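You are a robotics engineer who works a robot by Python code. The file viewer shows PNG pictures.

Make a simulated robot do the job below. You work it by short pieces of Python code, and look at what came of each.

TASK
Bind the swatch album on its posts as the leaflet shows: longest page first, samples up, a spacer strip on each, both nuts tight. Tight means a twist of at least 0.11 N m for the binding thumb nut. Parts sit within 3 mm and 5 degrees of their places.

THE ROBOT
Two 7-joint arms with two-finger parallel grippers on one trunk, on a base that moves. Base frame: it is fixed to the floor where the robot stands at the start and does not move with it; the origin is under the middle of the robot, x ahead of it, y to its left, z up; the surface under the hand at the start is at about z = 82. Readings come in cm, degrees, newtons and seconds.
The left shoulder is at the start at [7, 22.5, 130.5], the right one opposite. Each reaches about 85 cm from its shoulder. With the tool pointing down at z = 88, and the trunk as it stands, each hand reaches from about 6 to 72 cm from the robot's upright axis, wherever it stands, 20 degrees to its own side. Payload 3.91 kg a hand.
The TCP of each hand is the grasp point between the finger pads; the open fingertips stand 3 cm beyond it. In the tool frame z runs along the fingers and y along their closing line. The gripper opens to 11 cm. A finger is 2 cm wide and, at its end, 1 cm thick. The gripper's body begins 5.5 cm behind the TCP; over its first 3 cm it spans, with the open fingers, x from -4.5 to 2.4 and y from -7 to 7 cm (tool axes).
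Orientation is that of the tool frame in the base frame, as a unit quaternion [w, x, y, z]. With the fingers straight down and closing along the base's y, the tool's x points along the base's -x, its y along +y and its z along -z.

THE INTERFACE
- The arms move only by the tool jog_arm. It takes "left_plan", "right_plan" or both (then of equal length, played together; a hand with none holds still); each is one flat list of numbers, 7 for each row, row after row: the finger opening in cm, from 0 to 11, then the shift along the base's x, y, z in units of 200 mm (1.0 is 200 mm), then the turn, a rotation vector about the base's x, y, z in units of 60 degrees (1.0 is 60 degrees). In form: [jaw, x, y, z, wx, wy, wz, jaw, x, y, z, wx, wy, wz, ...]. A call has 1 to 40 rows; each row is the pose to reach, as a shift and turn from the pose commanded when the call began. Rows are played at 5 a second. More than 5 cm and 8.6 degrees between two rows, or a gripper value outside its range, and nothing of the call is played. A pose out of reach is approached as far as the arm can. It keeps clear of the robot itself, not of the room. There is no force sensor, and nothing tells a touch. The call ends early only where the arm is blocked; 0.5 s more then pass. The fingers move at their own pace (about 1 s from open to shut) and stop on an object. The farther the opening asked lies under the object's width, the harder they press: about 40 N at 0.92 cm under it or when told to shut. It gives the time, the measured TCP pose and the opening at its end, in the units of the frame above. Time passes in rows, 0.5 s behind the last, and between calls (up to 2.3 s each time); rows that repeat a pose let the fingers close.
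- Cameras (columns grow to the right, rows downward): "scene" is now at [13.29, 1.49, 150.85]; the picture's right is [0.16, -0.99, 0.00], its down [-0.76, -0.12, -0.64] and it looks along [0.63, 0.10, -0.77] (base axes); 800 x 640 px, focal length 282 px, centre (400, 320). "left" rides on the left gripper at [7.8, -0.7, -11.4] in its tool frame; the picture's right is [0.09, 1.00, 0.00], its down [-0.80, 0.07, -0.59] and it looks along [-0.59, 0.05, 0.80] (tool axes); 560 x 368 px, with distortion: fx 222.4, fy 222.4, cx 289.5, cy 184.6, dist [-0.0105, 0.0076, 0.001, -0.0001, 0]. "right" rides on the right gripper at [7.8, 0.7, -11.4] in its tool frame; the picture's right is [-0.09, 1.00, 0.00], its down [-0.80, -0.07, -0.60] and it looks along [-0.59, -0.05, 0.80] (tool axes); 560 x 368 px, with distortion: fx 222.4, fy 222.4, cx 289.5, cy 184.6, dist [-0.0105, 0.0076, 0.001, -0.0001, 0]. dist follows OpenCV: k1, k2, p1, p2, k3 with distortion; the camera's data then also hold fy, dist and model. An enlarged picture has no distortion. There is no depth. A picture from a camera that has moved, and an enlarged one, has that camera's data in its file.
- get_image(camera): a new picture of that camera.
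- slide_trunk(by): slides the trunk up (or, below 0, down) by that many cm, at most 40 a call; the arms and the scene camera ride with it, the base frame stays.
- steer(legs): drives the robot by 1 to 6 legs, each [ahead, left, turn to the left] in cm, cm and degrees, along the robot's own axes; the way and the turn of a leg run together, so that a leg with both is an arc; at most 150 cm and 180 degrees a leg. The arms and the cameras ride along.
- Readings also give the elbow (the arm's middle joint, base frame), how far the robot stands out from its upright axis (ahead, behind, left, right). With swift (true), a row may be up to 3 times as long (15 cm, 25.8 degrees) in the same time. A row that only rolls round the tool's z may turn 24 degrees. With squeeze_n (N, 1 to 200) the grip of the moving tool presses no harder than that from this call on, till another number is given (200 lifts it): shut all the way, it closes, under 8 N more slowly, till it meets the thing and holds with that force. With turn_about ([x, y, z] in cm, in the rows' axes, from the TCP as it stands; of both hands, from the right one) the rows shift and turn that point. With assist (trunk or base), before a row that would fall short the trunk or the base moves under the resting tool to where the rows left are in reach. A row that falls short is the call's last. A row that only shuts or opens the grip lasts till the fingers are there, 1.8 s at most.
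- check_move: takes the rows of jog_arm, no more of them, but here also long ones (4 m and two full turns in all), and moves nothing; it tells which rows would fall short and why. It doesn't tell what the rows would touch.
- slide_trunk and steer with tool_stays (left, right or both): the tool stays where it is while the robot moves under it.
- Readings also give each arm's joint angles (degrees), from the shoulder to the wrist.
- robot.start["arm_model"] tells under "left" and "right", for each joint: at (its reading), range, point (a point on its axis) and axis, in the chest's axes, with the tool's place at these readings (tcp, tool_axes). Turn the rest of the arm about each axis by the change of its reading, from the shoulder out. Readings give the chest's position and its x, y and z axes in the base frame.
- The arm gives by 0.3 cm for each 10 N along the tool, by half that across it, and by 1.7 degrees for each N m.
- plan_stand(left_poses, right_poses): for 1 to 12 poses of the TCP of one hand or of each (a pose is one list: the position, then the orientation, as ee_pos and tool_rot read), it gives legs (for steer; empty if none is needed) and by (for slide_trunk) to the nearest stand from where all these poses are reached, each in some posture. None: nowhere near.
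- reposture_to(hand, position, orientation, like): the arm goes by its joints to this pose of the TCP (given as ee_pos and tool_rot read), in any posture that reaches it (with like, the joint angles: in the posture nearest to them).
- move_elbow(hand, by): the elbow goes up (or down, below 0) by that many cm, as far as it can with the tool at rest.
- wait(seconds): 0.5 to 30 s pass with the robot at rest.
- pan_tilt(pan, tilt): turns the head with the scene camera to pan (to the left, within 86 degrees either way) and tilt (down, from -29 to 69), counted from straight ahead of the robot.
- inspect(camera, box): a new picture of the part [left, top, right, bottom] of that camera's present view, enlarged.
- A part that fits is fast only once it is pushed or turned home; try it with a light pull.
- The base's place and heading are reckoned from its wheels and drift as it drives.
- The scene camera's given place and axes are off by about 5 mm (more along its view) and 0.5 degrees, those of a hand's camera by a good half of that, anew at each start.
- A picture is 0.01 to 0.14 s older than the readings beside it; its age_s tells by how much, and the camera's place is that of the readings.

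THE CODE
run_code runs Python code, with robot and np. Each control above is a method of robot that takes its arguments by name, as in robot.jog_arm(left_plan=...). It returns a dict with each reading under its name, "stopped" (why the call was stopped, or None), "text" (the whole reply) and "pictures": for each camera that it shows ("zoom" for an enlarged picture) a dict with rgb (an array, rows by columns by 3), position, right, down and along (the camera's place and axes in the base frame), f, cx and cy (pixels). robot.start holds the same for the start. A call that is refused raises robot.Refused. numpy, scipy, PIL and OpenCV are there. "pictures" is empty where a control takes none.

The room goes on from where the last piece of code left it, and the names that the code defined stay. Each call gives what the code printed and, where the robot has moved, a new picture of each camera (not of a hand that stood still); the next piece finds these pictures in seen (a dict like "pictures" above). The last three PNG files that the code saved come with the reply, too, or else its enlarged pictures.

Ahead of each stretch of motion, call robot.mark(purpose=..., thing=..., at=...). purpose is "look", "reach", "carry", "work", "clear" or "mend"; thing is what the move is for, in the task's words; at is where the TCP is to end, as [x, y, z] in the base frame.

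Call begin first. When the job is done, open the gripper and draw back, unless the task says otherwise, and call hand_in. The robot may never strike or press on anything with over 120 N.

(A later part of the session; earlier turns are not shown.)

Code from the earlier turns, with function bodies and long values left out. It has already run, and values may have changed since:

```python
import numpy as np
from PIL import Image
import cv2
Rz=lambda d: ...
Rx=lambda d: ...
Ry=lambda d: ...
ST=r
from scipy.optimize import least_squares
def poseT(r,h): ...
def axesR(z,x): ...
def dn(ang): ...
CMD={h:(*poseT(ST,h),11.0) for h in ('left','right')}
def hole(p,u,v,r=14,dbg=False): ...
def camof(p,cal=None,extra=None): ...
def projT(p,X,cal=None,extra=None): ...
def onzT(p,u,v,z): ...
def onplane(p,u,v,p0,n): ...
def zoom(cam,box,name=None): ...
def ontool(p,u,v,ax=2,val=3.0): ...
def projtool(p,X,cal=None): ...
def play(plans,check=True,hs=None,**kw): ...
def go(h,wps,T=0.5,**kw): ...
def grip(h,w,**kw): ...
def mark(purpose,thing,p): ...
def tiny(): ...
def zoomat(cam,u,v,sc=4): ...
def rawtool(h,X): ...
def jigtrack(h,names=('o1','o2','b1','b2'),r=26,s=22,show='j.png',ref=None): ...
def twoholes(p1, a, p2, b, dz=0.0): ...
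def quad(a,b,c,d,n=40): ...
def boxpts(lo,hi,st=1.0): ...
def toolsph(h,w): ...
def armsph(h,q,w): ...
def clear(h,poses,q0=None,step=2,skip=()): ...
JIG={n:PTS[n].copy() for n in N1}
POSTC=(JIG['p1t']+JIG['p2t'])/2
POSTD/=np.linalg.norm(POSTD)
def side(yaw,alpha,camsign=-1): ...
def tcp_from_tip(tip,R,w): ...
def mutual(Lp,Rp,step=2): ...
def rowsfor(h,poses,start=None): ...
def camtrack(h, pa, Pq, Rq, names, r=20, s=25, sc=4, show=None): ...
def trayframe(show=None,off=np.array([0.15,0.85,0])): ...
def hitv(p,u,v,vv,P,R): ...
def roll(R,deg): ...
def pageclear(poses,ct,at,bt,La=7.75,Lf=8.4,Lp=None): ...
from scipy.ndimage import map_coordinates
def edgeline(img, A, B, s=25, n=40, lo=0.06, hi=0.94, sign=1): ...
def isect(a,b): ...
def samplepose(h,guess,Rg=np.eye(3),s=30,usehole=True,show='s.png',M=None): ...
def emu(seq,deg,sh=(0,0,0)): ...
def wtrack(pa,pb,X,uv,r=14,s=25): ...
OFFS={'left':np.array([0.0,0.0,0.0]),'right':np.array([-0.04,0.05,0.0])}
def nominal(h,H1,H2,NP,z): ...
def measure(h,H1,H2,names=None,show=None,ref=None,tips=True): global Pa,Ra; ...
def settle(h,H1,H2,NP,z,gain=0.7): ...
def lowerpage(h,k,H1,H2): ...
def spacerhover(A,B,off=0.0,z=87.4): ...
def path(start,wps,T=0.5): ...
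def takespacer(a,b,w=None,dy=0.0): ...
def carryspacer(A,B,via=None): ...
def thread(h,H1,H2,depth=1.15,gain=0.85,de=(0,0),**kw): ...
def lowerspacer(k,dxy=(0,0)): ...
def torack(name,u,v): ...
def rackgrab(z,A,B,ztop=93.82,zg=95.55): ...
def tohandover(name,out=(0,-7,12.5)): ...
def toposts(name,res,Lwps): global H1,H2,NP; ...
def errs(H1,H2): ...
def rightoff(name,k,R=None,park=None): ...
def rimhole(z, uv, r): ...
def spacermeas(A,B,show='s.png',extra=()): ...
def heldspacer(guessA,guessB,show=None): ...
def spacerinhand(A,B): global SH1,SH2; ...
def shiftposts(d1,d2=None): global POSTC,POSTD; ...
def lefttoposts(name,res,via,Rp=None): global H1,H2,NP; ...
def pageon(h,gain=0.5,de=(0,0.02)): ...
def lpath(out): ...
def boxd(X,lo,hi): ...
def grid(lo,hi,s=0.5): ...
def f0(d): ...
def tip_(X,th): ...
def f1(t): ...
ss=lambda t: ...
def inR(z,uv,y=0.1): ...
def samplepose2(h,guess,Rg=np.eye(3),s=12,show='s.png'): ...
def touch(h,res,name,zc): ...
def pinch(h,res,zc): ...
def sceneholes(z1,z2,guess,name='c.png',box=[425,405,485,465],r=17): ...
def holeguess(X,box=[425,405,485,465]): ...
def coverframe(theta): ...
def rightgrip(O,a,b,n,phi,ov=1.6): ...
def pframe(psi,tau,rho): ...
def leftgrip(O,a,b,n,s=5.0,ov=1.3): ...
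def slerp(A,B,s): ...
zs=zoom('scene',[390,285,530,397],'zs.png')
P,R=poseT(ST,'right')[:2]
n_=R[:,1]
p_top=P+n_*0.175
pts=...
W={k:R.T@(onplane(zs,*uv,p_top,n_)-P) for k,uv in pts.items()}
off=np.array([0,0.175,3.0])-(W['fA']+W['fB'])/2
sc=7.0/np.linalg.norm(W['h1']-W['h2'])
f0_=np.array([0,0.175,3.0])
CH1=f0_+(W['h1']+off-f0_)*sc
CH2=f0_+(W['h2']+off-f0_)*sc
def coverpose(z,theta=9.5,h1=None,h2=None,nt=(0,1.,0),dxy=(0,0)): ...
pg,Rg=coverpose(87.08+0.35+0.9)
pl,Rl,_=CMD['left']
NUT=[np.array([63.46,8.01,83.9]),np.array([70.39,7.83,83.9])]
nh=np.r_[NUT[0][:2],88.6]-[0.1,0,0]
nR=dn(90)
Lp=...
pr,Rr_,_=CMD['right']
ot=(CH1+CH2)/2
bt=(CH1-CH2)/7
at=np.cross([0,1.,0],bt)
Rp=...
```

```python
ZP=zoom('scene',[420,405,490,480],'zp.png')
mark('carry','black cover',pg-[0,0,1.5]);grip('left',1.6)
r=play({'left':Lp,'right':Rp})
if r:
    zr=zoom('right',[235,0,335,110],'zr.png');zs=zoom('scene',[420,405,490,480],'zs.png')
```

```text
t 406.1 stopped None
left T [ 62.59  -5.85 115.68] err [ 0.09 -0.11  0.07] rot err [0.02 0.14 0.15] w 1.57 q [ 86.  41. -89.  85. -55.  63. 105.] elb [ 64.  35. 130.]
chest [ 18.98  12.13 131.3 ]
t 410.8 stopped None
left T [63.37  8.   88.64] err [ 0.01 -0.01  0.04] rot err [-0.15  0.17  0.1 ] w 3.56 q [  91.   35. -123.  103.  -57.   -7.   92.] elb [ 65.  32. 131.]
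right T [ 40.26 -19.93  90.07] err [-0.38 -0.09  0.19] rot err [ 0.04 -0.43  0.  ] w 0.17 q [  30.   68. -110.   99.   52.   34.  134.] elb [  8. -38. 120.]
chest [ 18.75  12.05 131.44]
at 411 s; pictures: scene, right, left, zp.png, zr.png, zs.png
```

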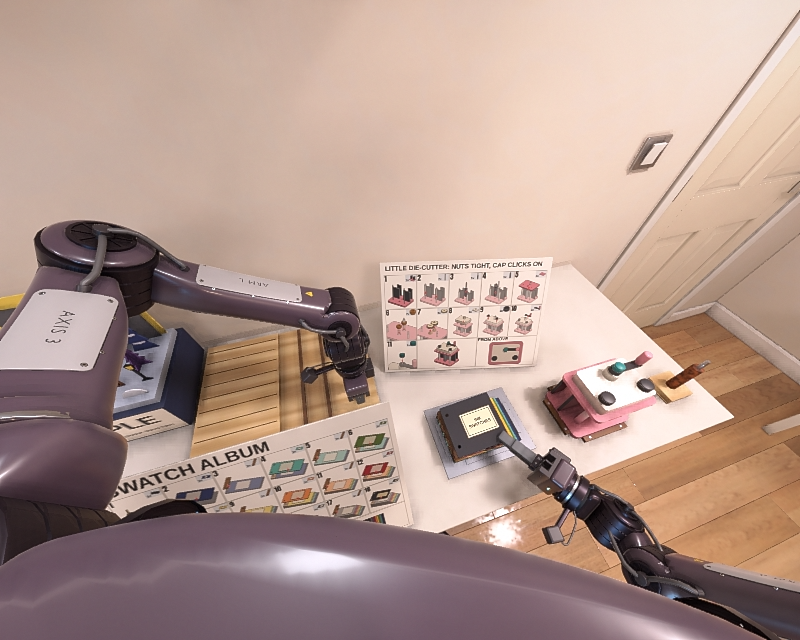

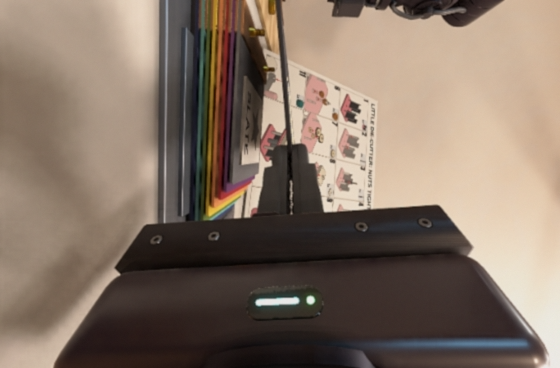

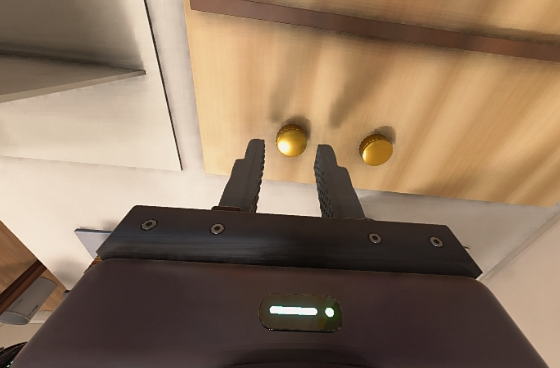

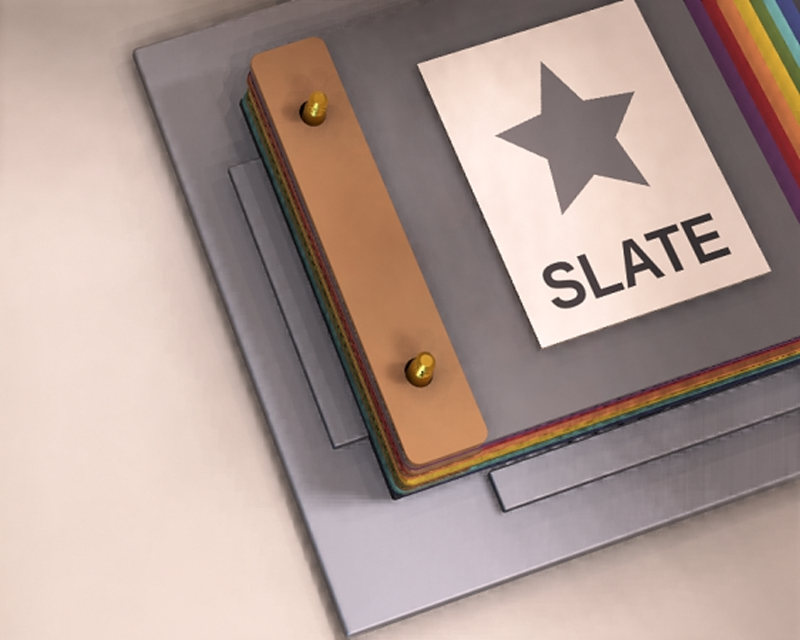

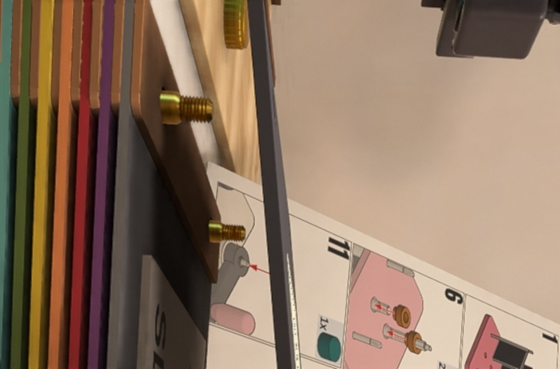

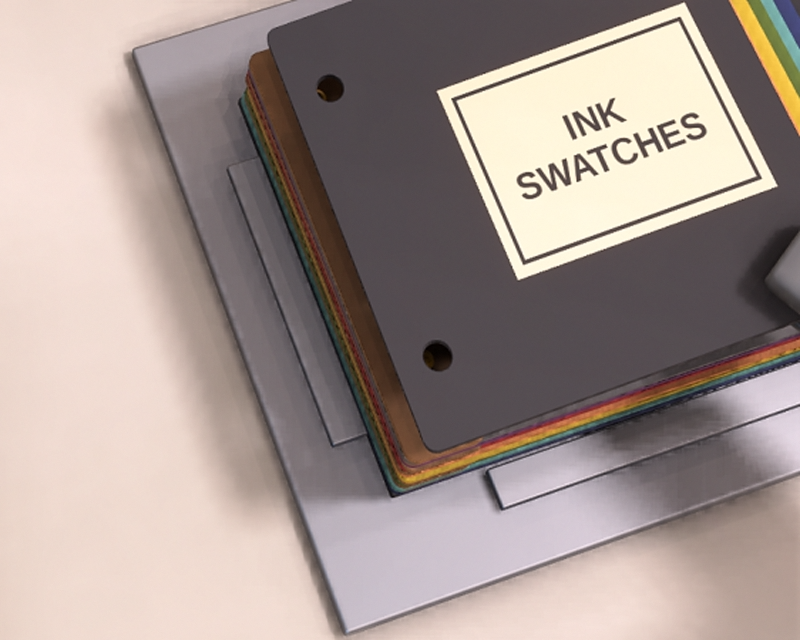

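```python
def imshift(A,B,pts,r=22):
    ga=cv2.cvtColor(np.asarray(A['rgb']),cv2.COLOR_RGB2GRAY).astype(np.float32);gb=cv2.cvtColor(np.asarray(B['rgb']),cv2.COLOR_RGB2GRAY).astype(np.float32)
    f=lambda g:(lambda s:np.hypot(cv2.Sobel(s,-1,1,0),cv2.Sobel(s,-1,0,1)))(cv2.GaussianBlur(g,(0,0),1.0))
    ga,gb=f(ga),f(gb);out=[]
    for u,v in pts:
        t=ga[v-r:v+r+1,u-r:u+r+1];s=gb[max(0,v-r-14):v+r+15,u-r-14:u+r+15];m=cv2.matchTemplate(s,t,cv2.TM_CCOEFF_NORMED);j,i=np.unravel_index(m.argmax(),m.shape)
        sub=lambda a,b,c:0.5*(a-c)/(a-2*b+c)
        out.append((i+sub(*m[j,i-1:i+2])-14,j+sub(*m[j-1:j+2,i])+max(0,v-r-14)-(v-r),m.max()))
    return np.array(out)
JP=[(140,55),(232,170),(336,444),(396,494)]
print(imshift(ZP,zs,JP).round(2))
ims=[]
for z_,uv in ((ZP,(317,102)),(ZP,(425,365)),(zs,(330,88)),(zs,(437,356))):
    c=(255*(np.asarray(z_['rgb'])[uv[1]-22:uv[1]+22,uv[0]-22:uv[0]+22]/255.)**0.7).astype(np.uint8);ims.append(cv2.resize(c,None,fx=8,fy=8,interpolation=cv2.INTER_CUBIC))
Image.fromarray(np.hstack(ims)).save('c.png')
za=zoom('right',[250,18,292,46],'za.png');zb=zoom('right',[255,55,297,83],'zb.png')
```

```text
[[-0.89 -0.48  0.78]
 [-1.15 -0.72  0.97]
 [-1.52 -2.08  0.93]
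 [-1.72 -2.16  0.96]]
at 411 s; pictures: c.png, za.png, zb.png
```

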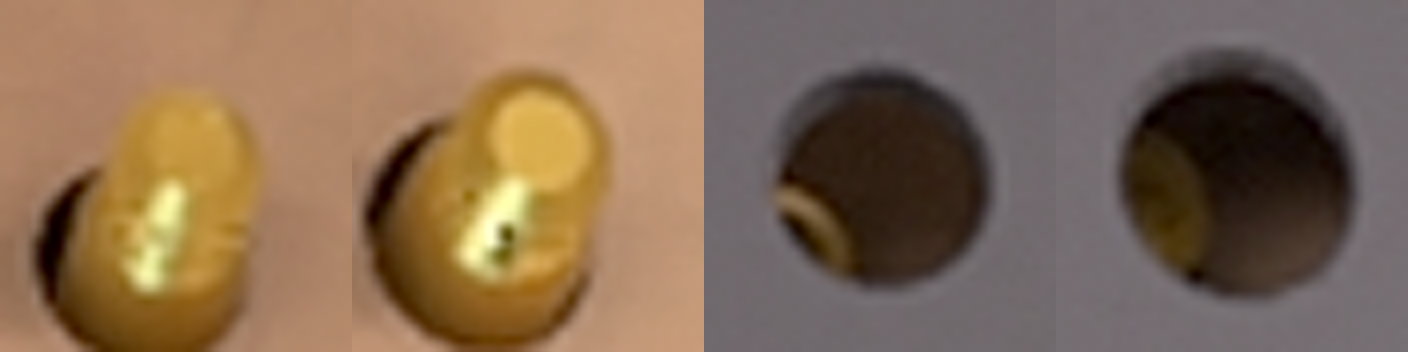

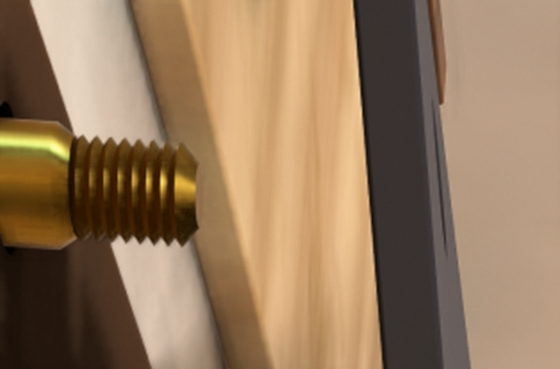

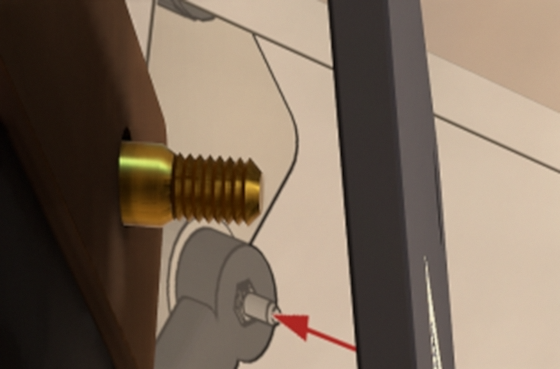

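```python
def reloff(X,views):
    # views: (picture, tip pixel, hole pixel, weights)
    def f(d):
        return np.concatenate([((projT(p,X+d)[0]-projT(p,X)[0])-(np.array(hp)-np.array(tp)))/np.linalg.norm(projT(p,X+[0,0,.1])[0]-projT(p,X)[0]+0)*0+((projT(p,X+d)[0]-projT(p,X)[0])-(np.array(hp)-np.array(tp)))*np.array(wt)*np.linalg.norm(X-camof(p)[0])/p['f'] for p,tp,hp,wt in views])
    s=least_squares(f,[0,0,1.]);return s.x,s.fun
d2,r2=reloff(JIG['p2t'],[(zs,(424.5,358.2),(437.3,355.1),(1,1)),(za,(196,196),(440.5,175),(1,1))])
d1,r1=reloff(JIG['p1t'],[(zs,(318.15,96.4),(330.3,87.8),(1,1)),(zb,(261,192),(437,172),(1,0.02))])
print(d1,r1.round(3),d2,r2.round(3))
print(projT(za,JIG['p2t']),projT(zb,JIG['p1t']),projT(zb,JIG['p1t']+d1)-projT(zb,JIG['p1t'])+[261,192])
P,R=poseT(ST,'right')[:2];print(P+R@CH1-JIG['p1t'],P+R@CH2-JIG['p2t']);tiny()
```

```text
[-0.33 -0.02  1.43] [-0.  0.  0.  0.] [-0.32  0.04  1.41] [-0.  0.  0.  0.]
[[208.73 219.62]] [[267.65 207.85]] [[437.   192.66]]
[-0.36 -0.08  1.52] [-0.38 -0.08  1.47]
at 411 s; pictures: t.png
```

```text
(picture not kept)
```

```python
def covermove(d,yaw=0,pitch=0,n=3,roll_=0):
    pc,Rc,w=CMD['right'];O=pc+Rc@((CH1+CH2)/2);out=[]
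    for s in ss(np.arange(1,n+1)/n):
        Q=Rz(yaw*s)@Ry(pitch*s)@Rx(roll_*s);out.append((O+np.array(d)*s+Q@(pc-O),Q@Rc,w))
    return play({'right':out},check=False)
def coverlook():
    global za,zb,zs
    P,R=poseT(ST,'right')[:2]
    za=zoomat('right',*rawtool('right',R.T@(JIG['p2t']+[0,0,0.2]-P)),6);zb=zoomat('right',*rawtool('right',R.T@(JIG['p1t']+[0,0,0.2]-P)),6);zs=zoom('scene',[420,405,490,480])
    sh=imshift(ZP,zs,JP);print(sh.round(2));print('kin',P+R@CH1-JIG['p1t'],P+R@CH2-JIG['p2t'])
    T1=np.array([319.25,97.0])+(sh[1,:2]*0.6+sh[0,:2]*0.4);T2=np.array([426.1,359.9])+(sh[2,:2]*0.45+sh[3,:2]*0.3+sh[1,:2]*0.25)
    ims=[]
    for T_ in (T1,T2):
        u,v=int(T_[0]),int(T_[1]);c=(255*(np.asarray(zs['rgb'])[v-25:v+25,u-25:u+25]/255.)**0.6).astype(np.uint8);c=cv2.resize(c,None,fx=8,fy=8,interpolation=cv2.INTER_CUBIC)
        cv2.drawMarker(c,(int((T_[0]-u+25.5)*8),int((T_[1]-v+25.5)*8)),(255,0,0),cv2.MARKER_CROSS,14,1);ims.append(c)
    Image.fromarray(np.hstack(ims)).save('c.png');print('tips',T1,T2,'crop origins',[(int(T[0])-25,int(T[1])-25) for T in (T1,T2)])
    ims=[]
    for z_,X in ((zb,JIG['p1t']),(za,JIG['p2t'])):
        u,v=projT(z_,X+[0,0,0.1])[0].astype(int);c=np.asarray(z_['rgb'])[max(0,v-70):v+50,u-90:u+90];print('side origin',u-90,max(0,v-70))
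        c=(255*(c/255.)**0.7).astype(np.uint8);ims.append(cv2.resize(c,None,fx=3,fy=3,interpolation=cv2.INTER_CUBIC))
    hmin=min(i.shape[0] for i in ims);Image.fromarray(np.hstack([i[:hmin] for i in ims])).save('side.png');return T1,T2
covermove([0.22,0.0,-0.8],yaw=0.35,n=3)
T1,T2=coverlook()
```

```text
t 411.7 stopped None
right T [ 40.64 -19.87  89.22] err [-0.28  0.02  0.14] rot err [ 0.04 -0.42 -0.35] w 0.17 q [  29.   67. -109.   97.   52.   34.  135.] elb [  8. -38. 119.]
chest [ 18.77  12.04 131.44]
[[-0.65 -0.38  0.77]
 [-1.05 -0.82  0.97]
 [-1.2  -1.61  0.93]
 [-1.34 -1.88  0.95]]
kin [ 0.02 -0.02  0.67] [ 0.   -0.02  0.62]
tips [318.36  96.36] [424.9  358.41] crop origins [(293, 71), (399, 333)]
side origin 191 114
side origin 189 114
at 412 s; pictures: scene, right, c.png, side.png
```

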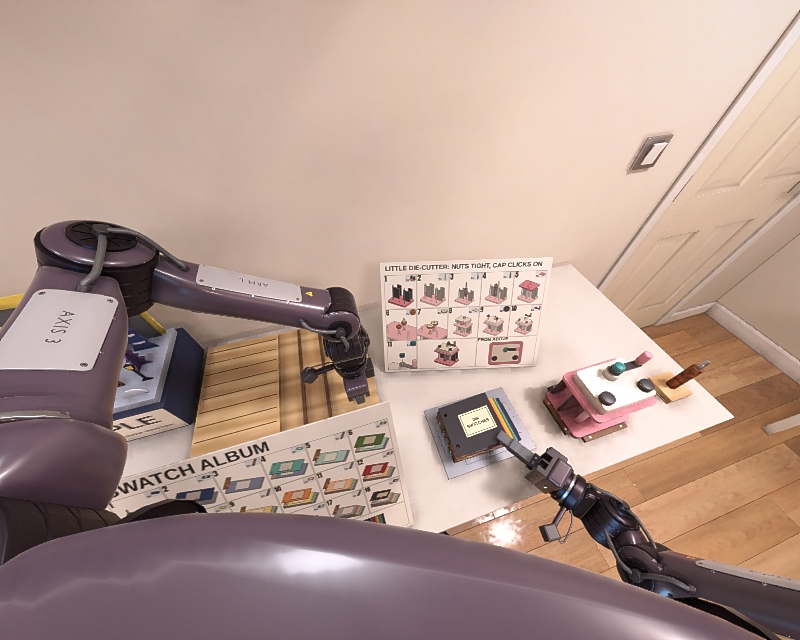

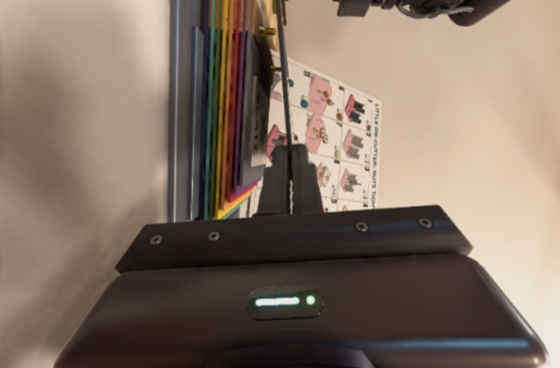

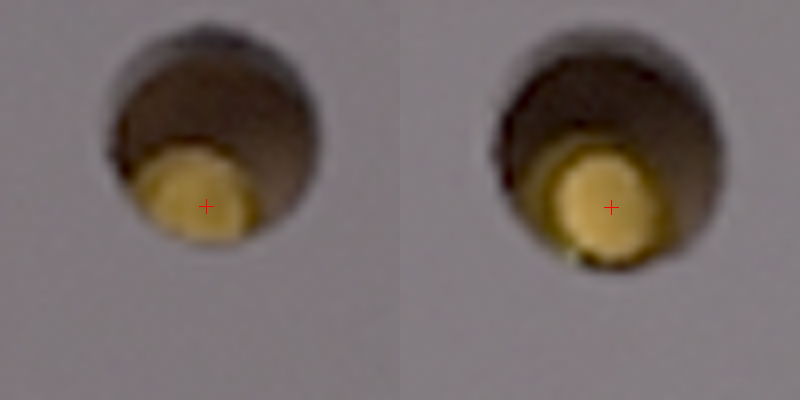

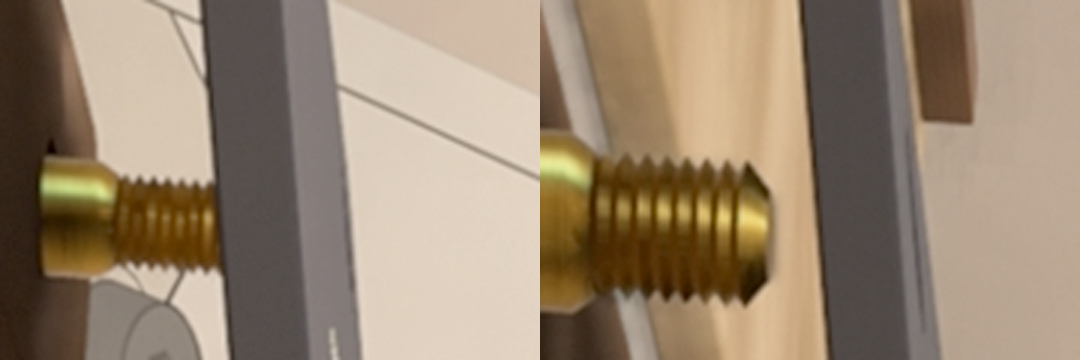

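```python
c1=lambda x,y:(293+x/8-.5,71+y/8-.5);c2=lambda x,y:(399+(x-400)/8-.5,333+y/8-.5)
sb=lambda x,y:(191+x/3,114+y/3);sa=lambda x,y:(189+(x-540)/3,114+y/3)
d2,r2=reloff(JIG['p2t'],[(zs,c2(607,205),c2(609,149),(1,1)),(za,sa(772,233),sa(917,232),(1,1))])
d1,r1=reloff(JIG['p1t'],[(zs,c1(203,204),c1(213.5,136),(1,1)),(zb,sb(232,227),sb(347,225),(1,0.02))])
print(d1,r1.round(3),d2,r2.round(3));tiny()
```

```text
[-0.    0.05  0.66] [-0.  0.  0.  0.] [0.04 0.06 0.57] [ 0.01 -0.01 -0.   -0.01]
at 412 s; pictures: t.png
```

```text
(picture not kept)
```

```python
mark('carry','black cover',CMD['right'][0]-[0,0,0.95])
covermove([-0.02,-0.02,-0.93],n=4)
T1,T2=coverlook();zr=zoom('right',[225,0,345,130],'zr.png')
```

```text
t 412.8 stopped None
right T [ 40.71 -19.89  88.18] err [-0.2   0.02  0.03] rot err [ 0.13 -0.59 -0.41] w 0.17 q [  28.   65. -109.   95.   53.   34.  136.] elb [  8. -38. 119.]
chest [ 18.76  12.04 131.44]
[[-0.68 -0.61  0.76]
 [-0.94 -1.13  0.97]
 [-1.19 -1.94  0.96]
 [-1.34 -2.11  0.96]]
kin [ 0.1  -0.05 -0.32] [ 0.09 -0.04 -0.39]
tips [318.41  96.07] [424.93 358.11] crop origins [(293, 71), (399, 333)]
side origin 177 113
side origin 171 112
at 413 s; pictures: scene, right, c.png, side.png, zr.png
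```

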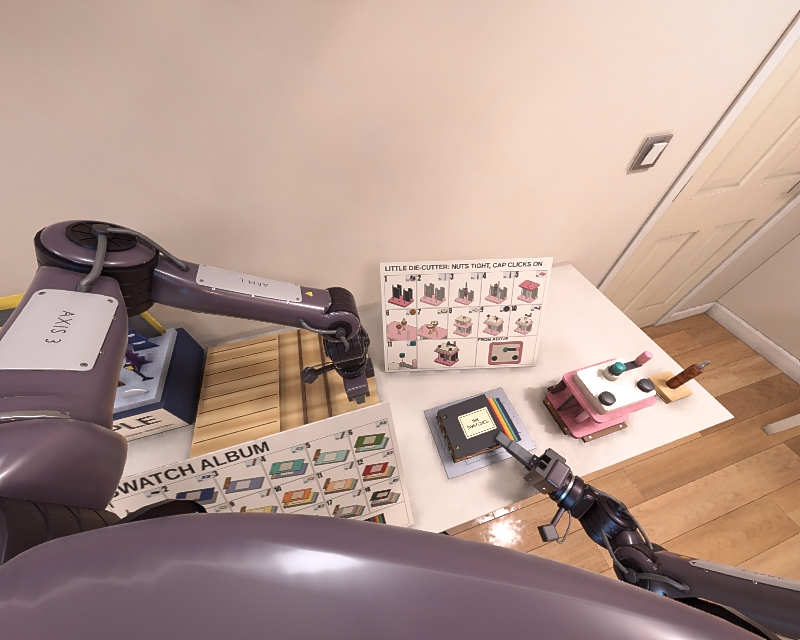

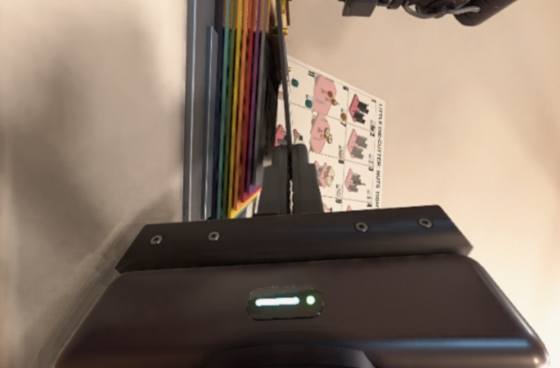

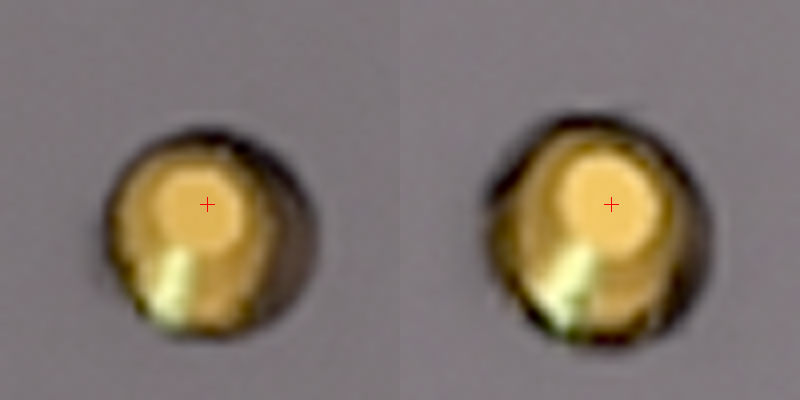

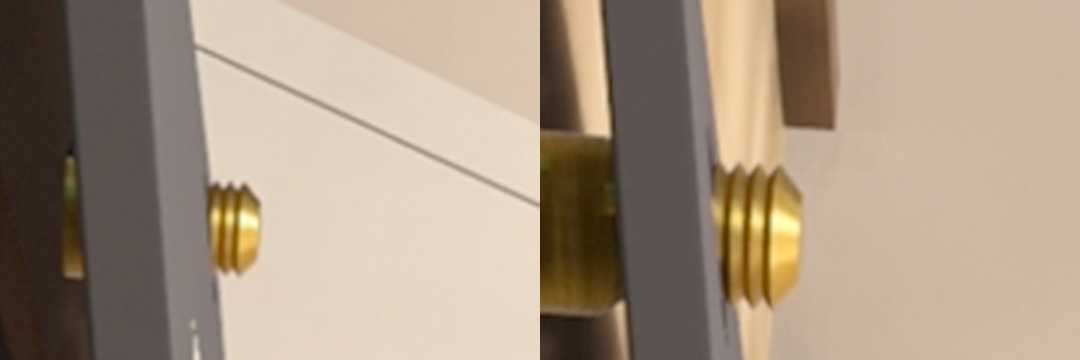

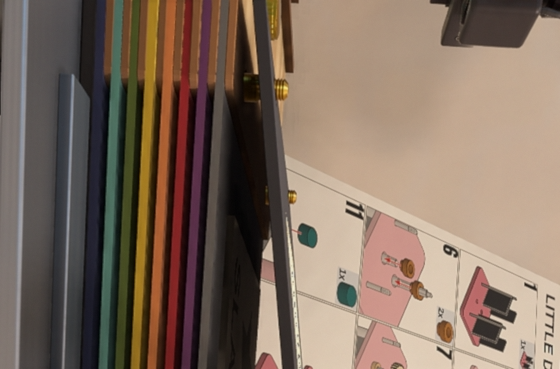

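```python
pc,Rc,_=CMD['right'];p1=pc+[-0.03,0.02,-0.13]
play({'right':[(p1,Rc,0),(p1,Rc,0.62)]},check=False)
zr=zoom('right',[225,0,345,200],'zr.png');zs=zoom('scene',[420,390,520,470],'c.png')
a_,b_,n_=coverframe(9.5);sl=-a_*2.9+b_*1.5
PK=np.array([34,-26.5,90.]);zk=np.array([np.cos(np.radians(42)),np.sin(np.radians(42)),-0.04]);RK=axesR(zk,[-0.67,0.74,0])
Rp=path(CMD['right'],[(p1+sl,None,0.62,7),(p1+sl+[-2.5,-1.5,1.0],None,1.5,9),(PK,RK,3,9,25)],T=0.4)
clear('right',Rp,skip=('posts',))
for n in ('p1t','p2t'): print(rawtool('right',RK.T@(JIG[n]-PK)))
```

```text
t 413.7 stopped None
right T [ 40.74 -19.93  88.07] err [-0.13 -0.05  0.05] rot err [ 0.27 -0.39 -0.5 ] w 0.56 q [  28.   65. -108.   94.   53.   34.  136.] elb [  9. -37. 118.]
chest [ 18.76  12.04 131.44]
right 10 rows; ikerr 0.0 joint margin (17, 7) {'cutter': (0.7, 'box', 6), 'table': (0.5, 'body', 0)} q end [  27.   72. -106.   84.   55.   59.  155.]
[276.35  80.97]
[267.31  46.89]
at 414 s; pictures: scene, right, zr.png, c.png
```

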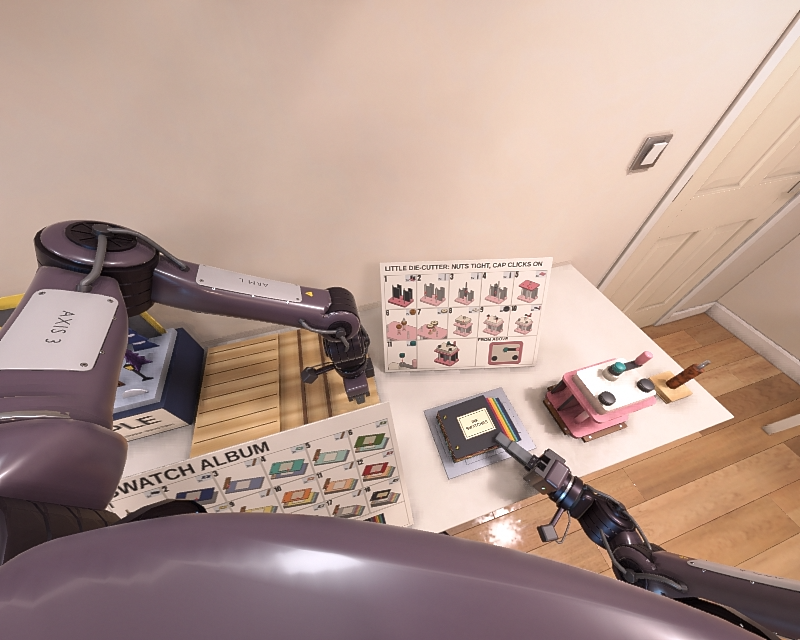

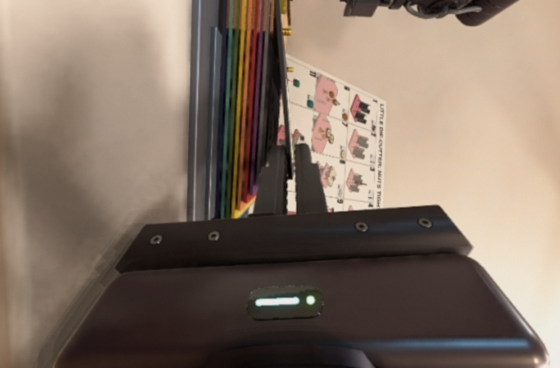

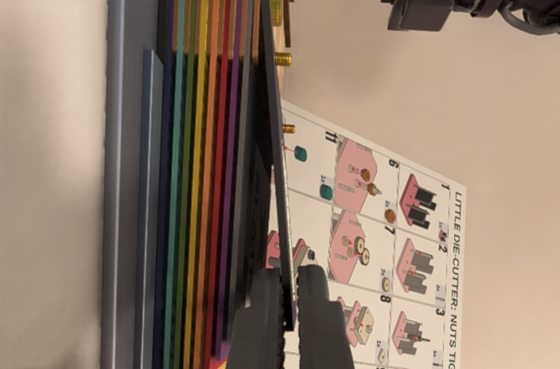

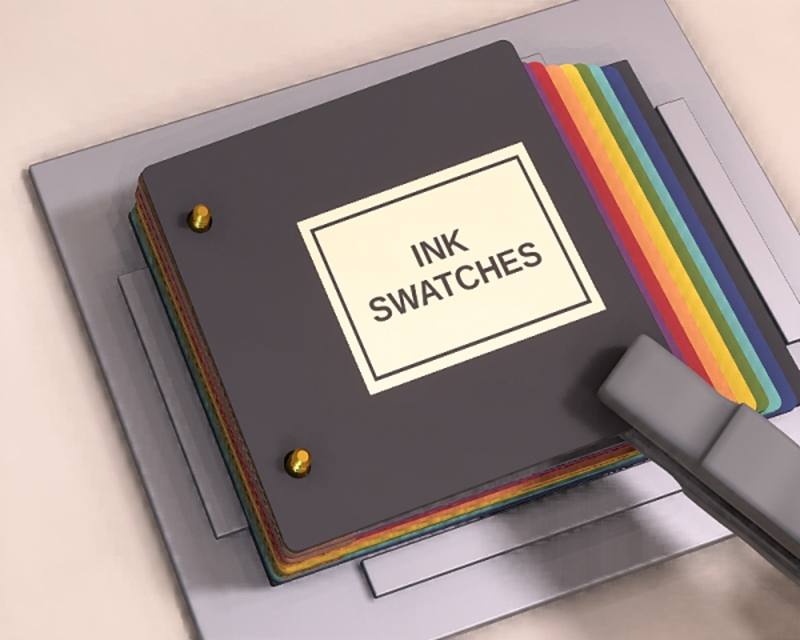

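```python
sl=-a_*3.2+b_*1.3;PK=np.array([33,-25,90.]);zk=np.array([np.cos(np.radians(38)),np.sin(np.radians(38)),-0.04]);RK=axesR(zk,[-0.62,0.79,0])
Rp=path(CMD['right'],[(p1+sl,None,0.62,7),(p1+sl+[-3.5,-0.8,0.8],None,0.62,9),(PK,RK,3,9,25)],T=0.4)
clear('right',Rp,skip=('posts',));mark('clear','black cover',PK)
r=play({'right':Rp})
zr=zoom('right',[230,20,330,130],'zr.png');zs=zoom('scene',[420,390,520,470],'c.png')
```

```text
right 10 rows; ikerr 0.0 joint margin (19, 7) {'cutter': (1.3, 'box', 4), 'table': (0.5, 'body', 0)} q end [  25.   73. -107.   88.   57.   54.  153.]
t 416.3 stopped None
right T [ 32.92 -24.82  89.99] err [-0.08  0.18 -0.01] rot err [ 0.05 -0.1  -0.35] w 3.02 q [  23.   74. -105.   89.   57.   54.  152.] elb [  6. -38. 122.]
chest [ 18.72  12.02 131.44]
at 416 s; pictures: scene, right, zr.png, c.png
```

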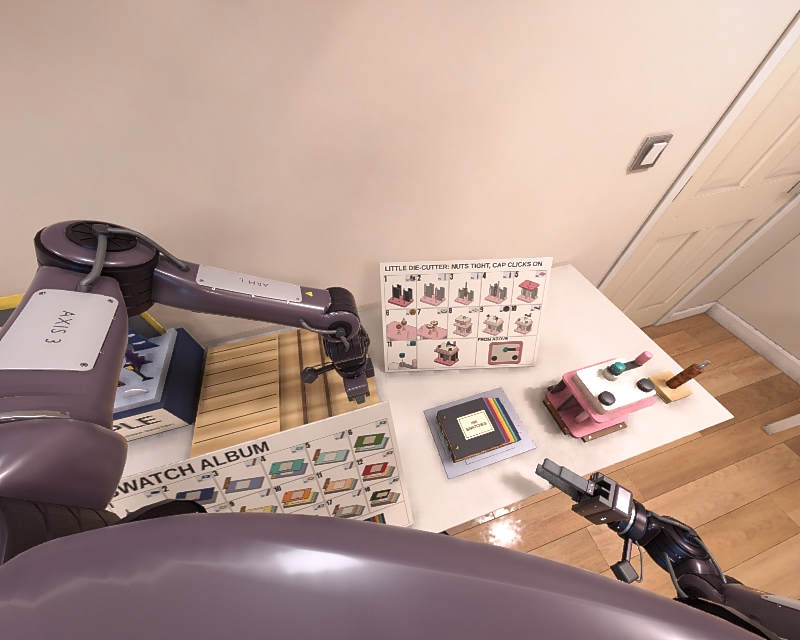

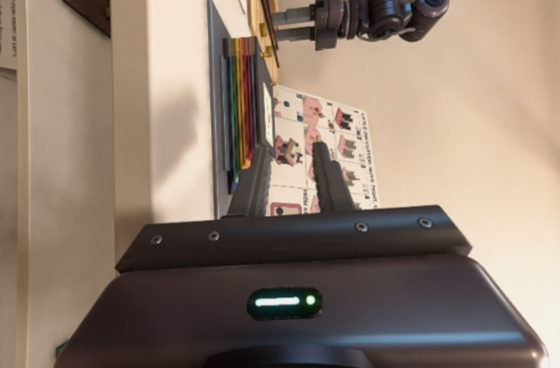

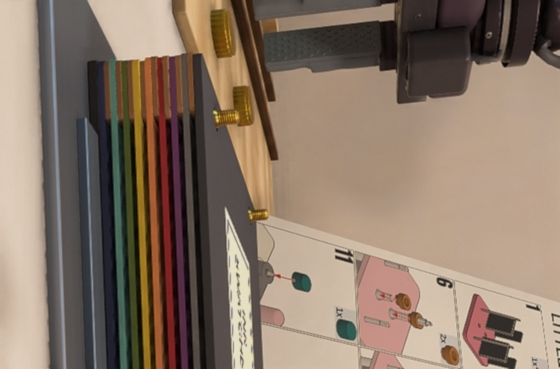

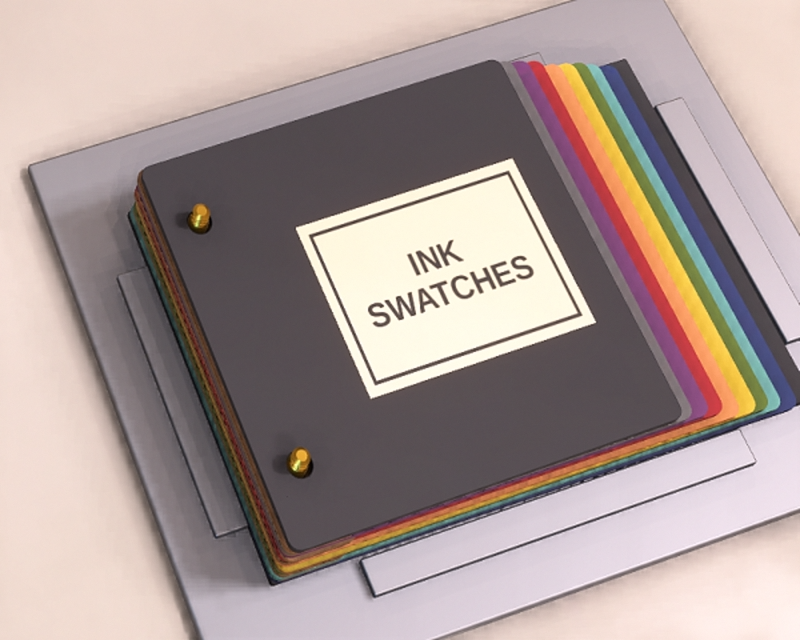

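```python
z1=zoom('right',[235,25,285,70],'z1.png');z2=zoom('right',[255,18,290,65],'z2.png');zn=zoom('left',[255,110,330,170],'zn.png')
```

```text
at 416 s; pictures: z1.png, z2.png, zn.png
```

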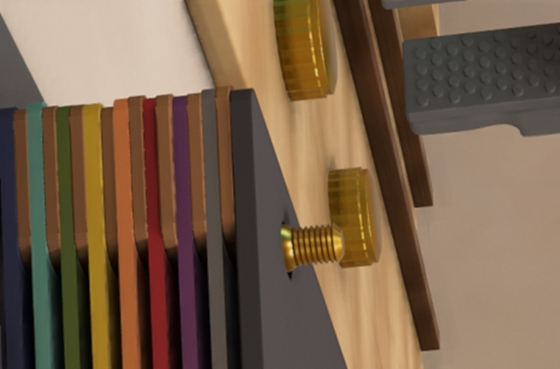

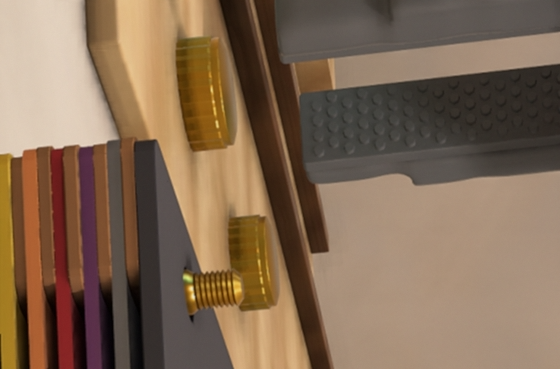

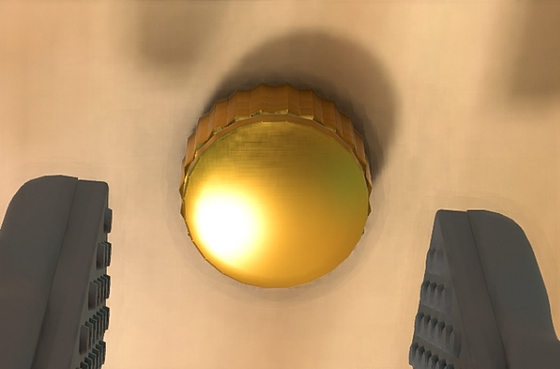

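```python
def circfit(P):
    P=np.array(P)[:,:2];A=np.c_[2*P,np.ones(len(P))];s=np.linalg.lstsq(A,(P**2).sum(1),rcond=None)[0];return s[:2],np.sqrt(s[2]+s[:2]@s[:2])
cap=[(186,205),(197,244),(230,276),(276,287),(320,277),(355,243),(367,200),(357,163),(325,132),(280,121),(235,129),(200,158)]
rimb=[(281,85),(262,84),(238,92),(214,104),(318,93),(338,106),(300,87)]
for zt in (4.9,5.0,5.1):
    c,r=circfit([ontool(zn,*uv,2,zt) for uv in cap]);print('cap z',zt,c,round(r,3))
for zb_ in (5.8,5.94,6.1):
    print(zb_,[round(float(np.linalg.norm(ontool(zn,*uv,2,zb_)[:2]-c)),2) for uv in rimb])
for uv in [(181,200),(371,190)]: print(ontool(zn,*uv,2,5.2))
# side view
Pn=NUT[0];s_=np.linalg.norm(projT(z2,Pn+[0,0,1])[0]-projT(z2,Pn)[0]);print('px per cm',s_,'rim height',(221-180)/s_,'dia',(150-37)/np.linalg.norm(projT(z2,Pn+[-0.6,0.8,0])[0]-projT(z2,Pn)[0]))
print(projT(z2,np.r_[Pn[:2],82.7]),projT(z2,np.r_[Pn[:2],83.7]))
tiny()
```

```text
cap z 4.9 [-0.12  0.15] 1.181
cap z 5.0 [-0.16  0.16] 1.188
cap z 5.1 [-0.21  0.16] 1.195
5.8 [1.38, 1.41, 1.38, 1.39, 1.38, 1.36, 1.39]
5.94 [1.33, 1.36, 1.33, 1.35, 1.34, 1.32, 1.34]
6.1 [1.27, 1.29, 1.28, 1.3, 1.28, 1.28, 1.28]
[-0.28 -1.09  5.2 ]
[0.09 1.38 5.2 ]
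px per cm 37.54055421459133 rim height 1.0921522299759774 dia 2.4119502572322613
[[180.    98.84]] [[217.15  94.68]]
at 416 s; pictures: t.png
```

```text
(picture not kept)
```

```python
pc,Rc,w0=CMD['left'];g=pc+Rc@np.array([-0.09,0.13,2.70]);mark('reach','thumb nut',g)
go('left',[(g,None,None,4.5)],T=0.4)
zn=zoom('left',[255,115,330,175],'zn.png');z2=zoom('right',[255,18,290,65],'z2.png')
```

```text
t 417.7 stopped None
left T [63.55  7.97 85.97] err [0.06 0.05 0.07] rot err [-0.15  0.17  0.1 ] w 3.56 q [  87.   34. -124.   99.  -55.   -8.   90.] elb [ 65.  32. 129.]
chest [ 18.72  12.03 131.44]
at 418 s; pictures: scene, left, zn.png, z2.png
```

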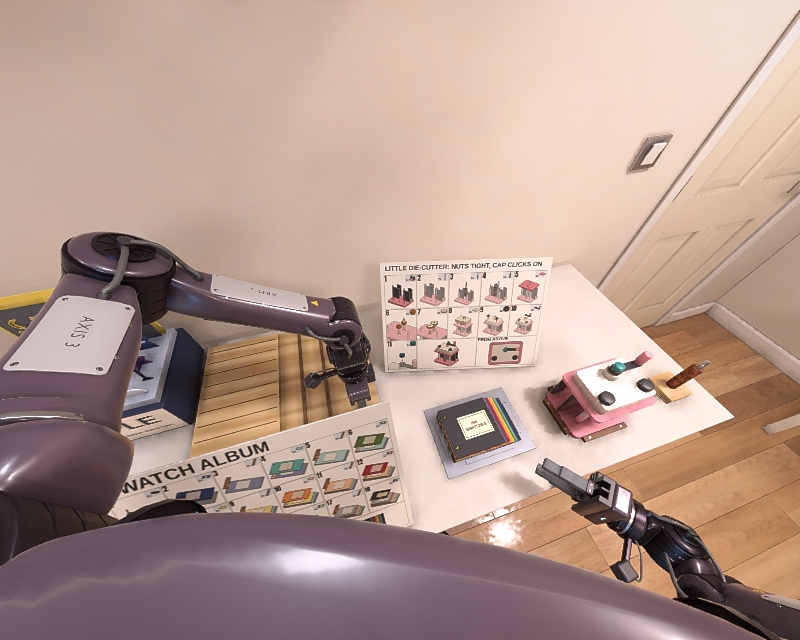

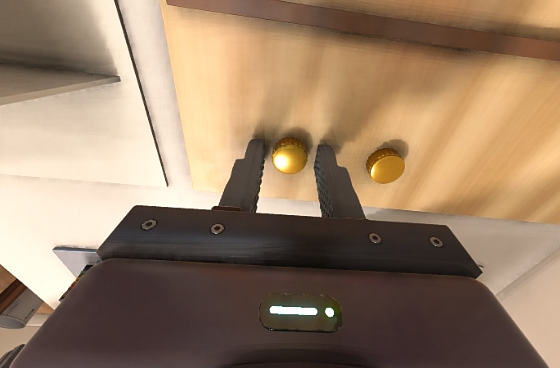

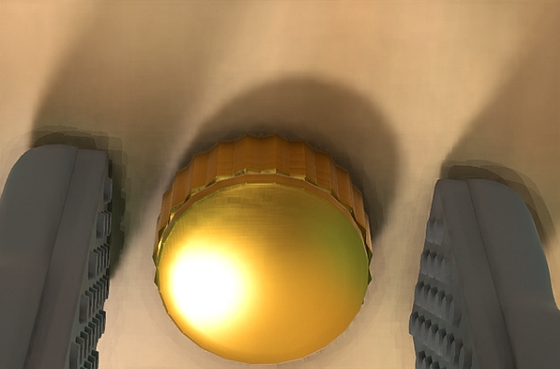

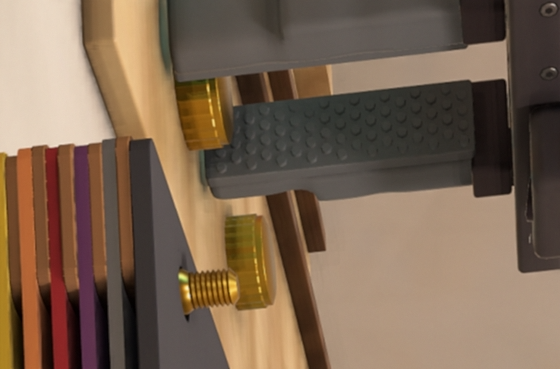

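```python
NR_=1.185;NH=1.08
def nutpose(zb,guess=(0,0),show='n.png',h='left',arcs=((125,235),)):
    # centre of the nut in the tool frame from the far arc of its cap; zb: tool z of its underside
    c=np.array(guess,float);z=zoomat(h,*rawtool(h,[c[0],c[1],zb-0.6]),5);im=cv2.GaussianBlur(np.asarray(z['rgb']).astype(np.float32),(0,0),0.9);zt=zb-NH
    for it,s in enumerate((0.3,0.1)):
        P=[]
        for lo,hi in arcs:
          for th in np.radians(np.linspace(lo,hi,40)):
            rr_=np.linspace(NR_-s,NR_+s,81);U=projtool(z,np.c_[c[0]+rr_*np.cos(th),c[1]+rr_*np.sin(th),np.full(81,zt)])
            pr=np.stack([map_coordinates(im[...,k],[U[:,1],U[:,0]],order=1,mode='nearest') for k in range(3)],1)
            yl=(pr[:,0]+pr[:,1])/2-pr[:,2];g=-np.gradient(yl);i=g.argmax();P.append([c[0]+rr_[i]*np.cos(th),c[1]+rr_[i]*np.sin(th)])
        P=np.array(P);s_=least_squares(lambda c:np.linalg.norm(P-c,axis=1)-NR_,c,loss='soft_l1',f_scale=0.01);c=s_.x
    if show:
        o=np.asarray(z['rgb']).copy()
        for zz,rad,col in ((zt,NR_,(255,0,0)),(zb,1.225,(0,0,255))):
            for u,v in projtool(z,np.array([[c[0]+rad*np.cos(t),c[1]+rad*np.sin(t),zz] for t in np.linspace(0,6.283,37)])): cv2.circle(o,(int(round(u)),int(round(v))),1,col,-1)
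        Image.fromarray(o).save(show)
    print('nut at',c.round(3),'fit',np.median(np.abs(s_.fun)).round(3));return c
for zb_ in (3.1,3.3): nutpose(zb_,show=None)
c=nutpose(3.2)
```

```text
nut at [ 0.06 -0.05] fit 0.003
nut at [-0.08 -0.04] fit 0.003
nut at [-0.01 -0.05] fit 0.002
at 418 s; pictures: n.png
```

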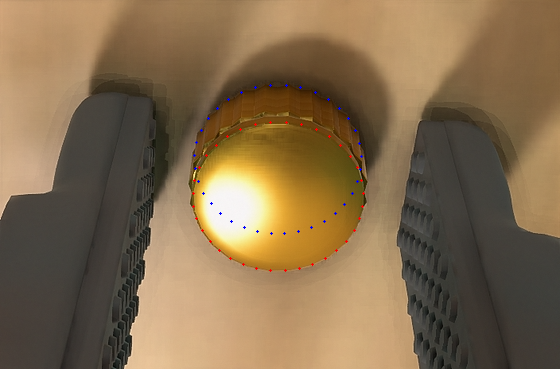

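```python
grip('left',0,squeeze_n=14)
c=nutpose(3.2,arcs=((140,220),))
zs=zoom('scene',[435,400,505,460],'c.png')
```

```text
t 419.6 stopped None
left T [63.51  7.96 85.94] err [0.02 0.04 0.04] rot err [ 0.06 -0.25  0.1 ] w 2.43 q [  87.   34. -124.   99.  -55.   -8.   90.] elb [ 65.  31. 129.]
chest [ 18.71  12.02 131.44]
nut at [-0.04 -0.01] fit 0.003
at 420 s; pictures: scene, left, n.png, c.png
```

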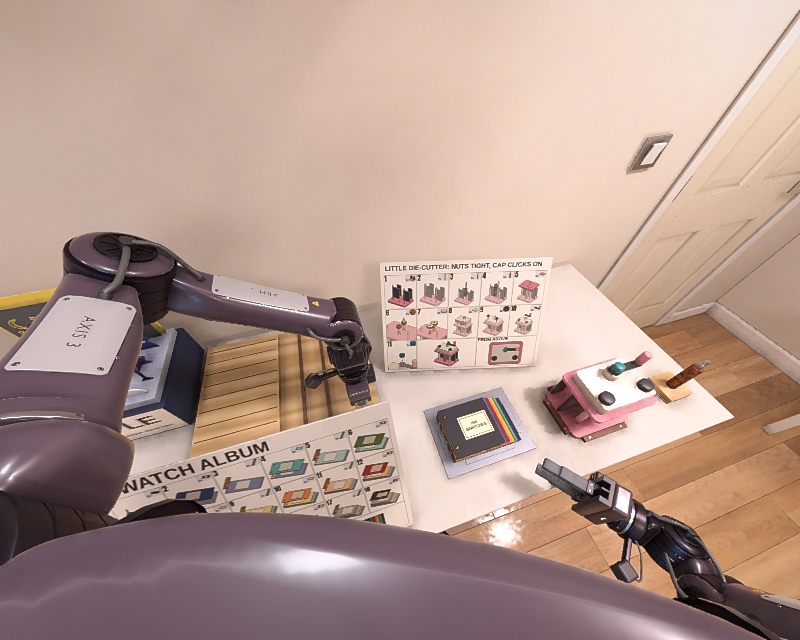

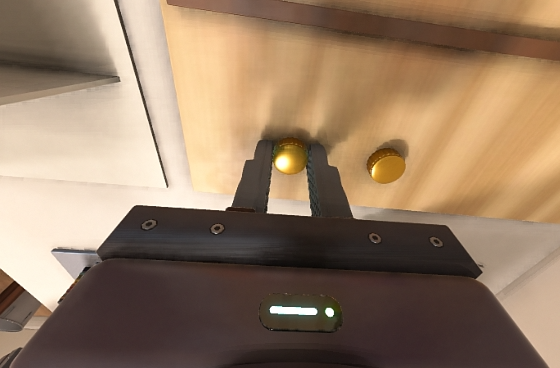

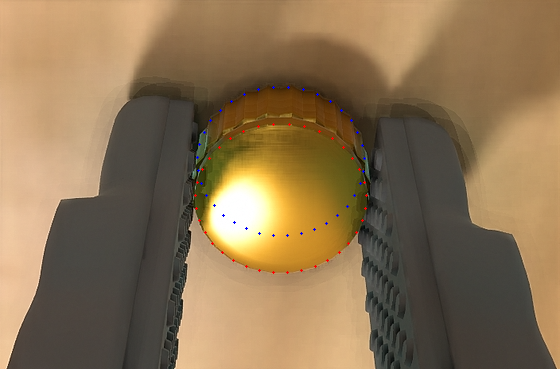

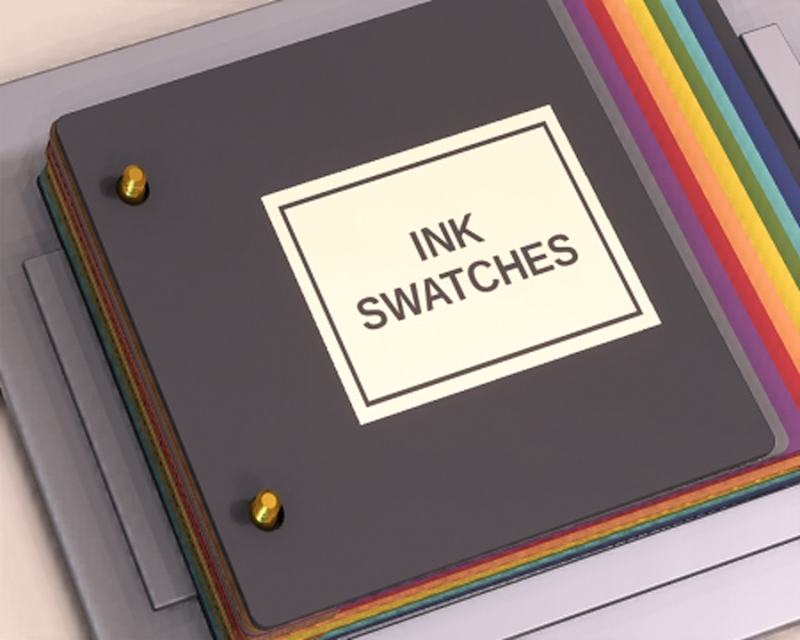

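```python
ZT=87.08;ZCV=ZT-0.66
img=cv2.GaussianBlur(np.asarray(zs['rgb']).min(2).astype(np.float32),(0,0),0.9)
C=[(261,198),(549,105),(661,323),(361,425)];L=[edgeline(img,C[i],C[(i+1)%4],s=4) for i in range(4)];C=[isect(L[i-1],L[i]) for i in range(4)]
t1=onzT(zs,133.5,173,ZT);t2=onzT(zs,269,499.5,ZT);print(t1,t2,np.linalg.norm(t1-t2))
LB=np.array([onzT(zs,*c_,ZCV) for c_ in C]);mid=(t1+t2)/2;sc=7/np.linalg.norm(t1-t2);dy=np.degrees(np.arctan2(POSTD[1],POSTD[0])-np.arctan2((t1-t2)[1],(t1-t2)[0]))
LB=np.array([np.r_[(POSTC+Rz(dy)@(x-mid)*sc)[:2],ZCV] for x in LB]);print(LB,dy,[round(float(np.linalg.norm(LB[i]-LB[i-1])),2) for i in range(4)])
NB=np.array([-0.04,-0.01,3.2])
def nutover(post,gap,ang=0):
    R=dn(ang);return np.r_[JIG[post][:2],ZT+gap]-R@NB-OFFS['left'],R
pg,Rg=nutover('p2t',0.7);pc=CMD['left'][0];mark('carry','thumb nut',pg-[0,0,0.8])
Lp=path(CMD['left'],[(pc+[0,0,3.5],None,0,8),([61,-2,96],dn(55),0,18),([50,-9,96.5],dn(12),0,18),(pg+[0,0,2.0],Rg,0,12),(pg,Rg,0,3.5)])
clear('left',Lp,skip=('posts',));mutual(Lp,[CMD['right']])
r=play({'left':Lp})
zl=zoom('left',[230,0,470,160],'zl.png');z1=zoom('right',[240,28,296,76],'z1.png')
```

```text
[51.02 -9.67 87.08] [44.01 -9.6  87.08] 7.006802416398522
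[[ 49.91 -12.24  86.42]
 [ 49.81 -19.22  86.42]
 [ 44.82 -19.15  86.42]
 [ 44.92 -12.17  86.42]] -0.30537122661423305 [4.98, 6.98, 4.98, 6.98]
left 21 rows; ikerr 0.0 joint margin (13, 2) {'leaf1': (4.9, 'body', 10)} q end [  95.  -10. -122.   96.  -57.    1.   41.]
arm to arm (13.2, 'body', 'finger', 20)
t 424.1 stopped None
left T [43.97 -9.59 90.88] err [-0.03 -0.07 -0.13] rot err [-0.08  0.46 -0.03] w 2.43 q [  95.  -10. -122.   96.  -57.    1.   41.] elb [ 58.  10. 133.]
chest [ 18.72  11.84 131.7 ]
at 424 s; pictures: scene, left, zl.png, z1.png
```

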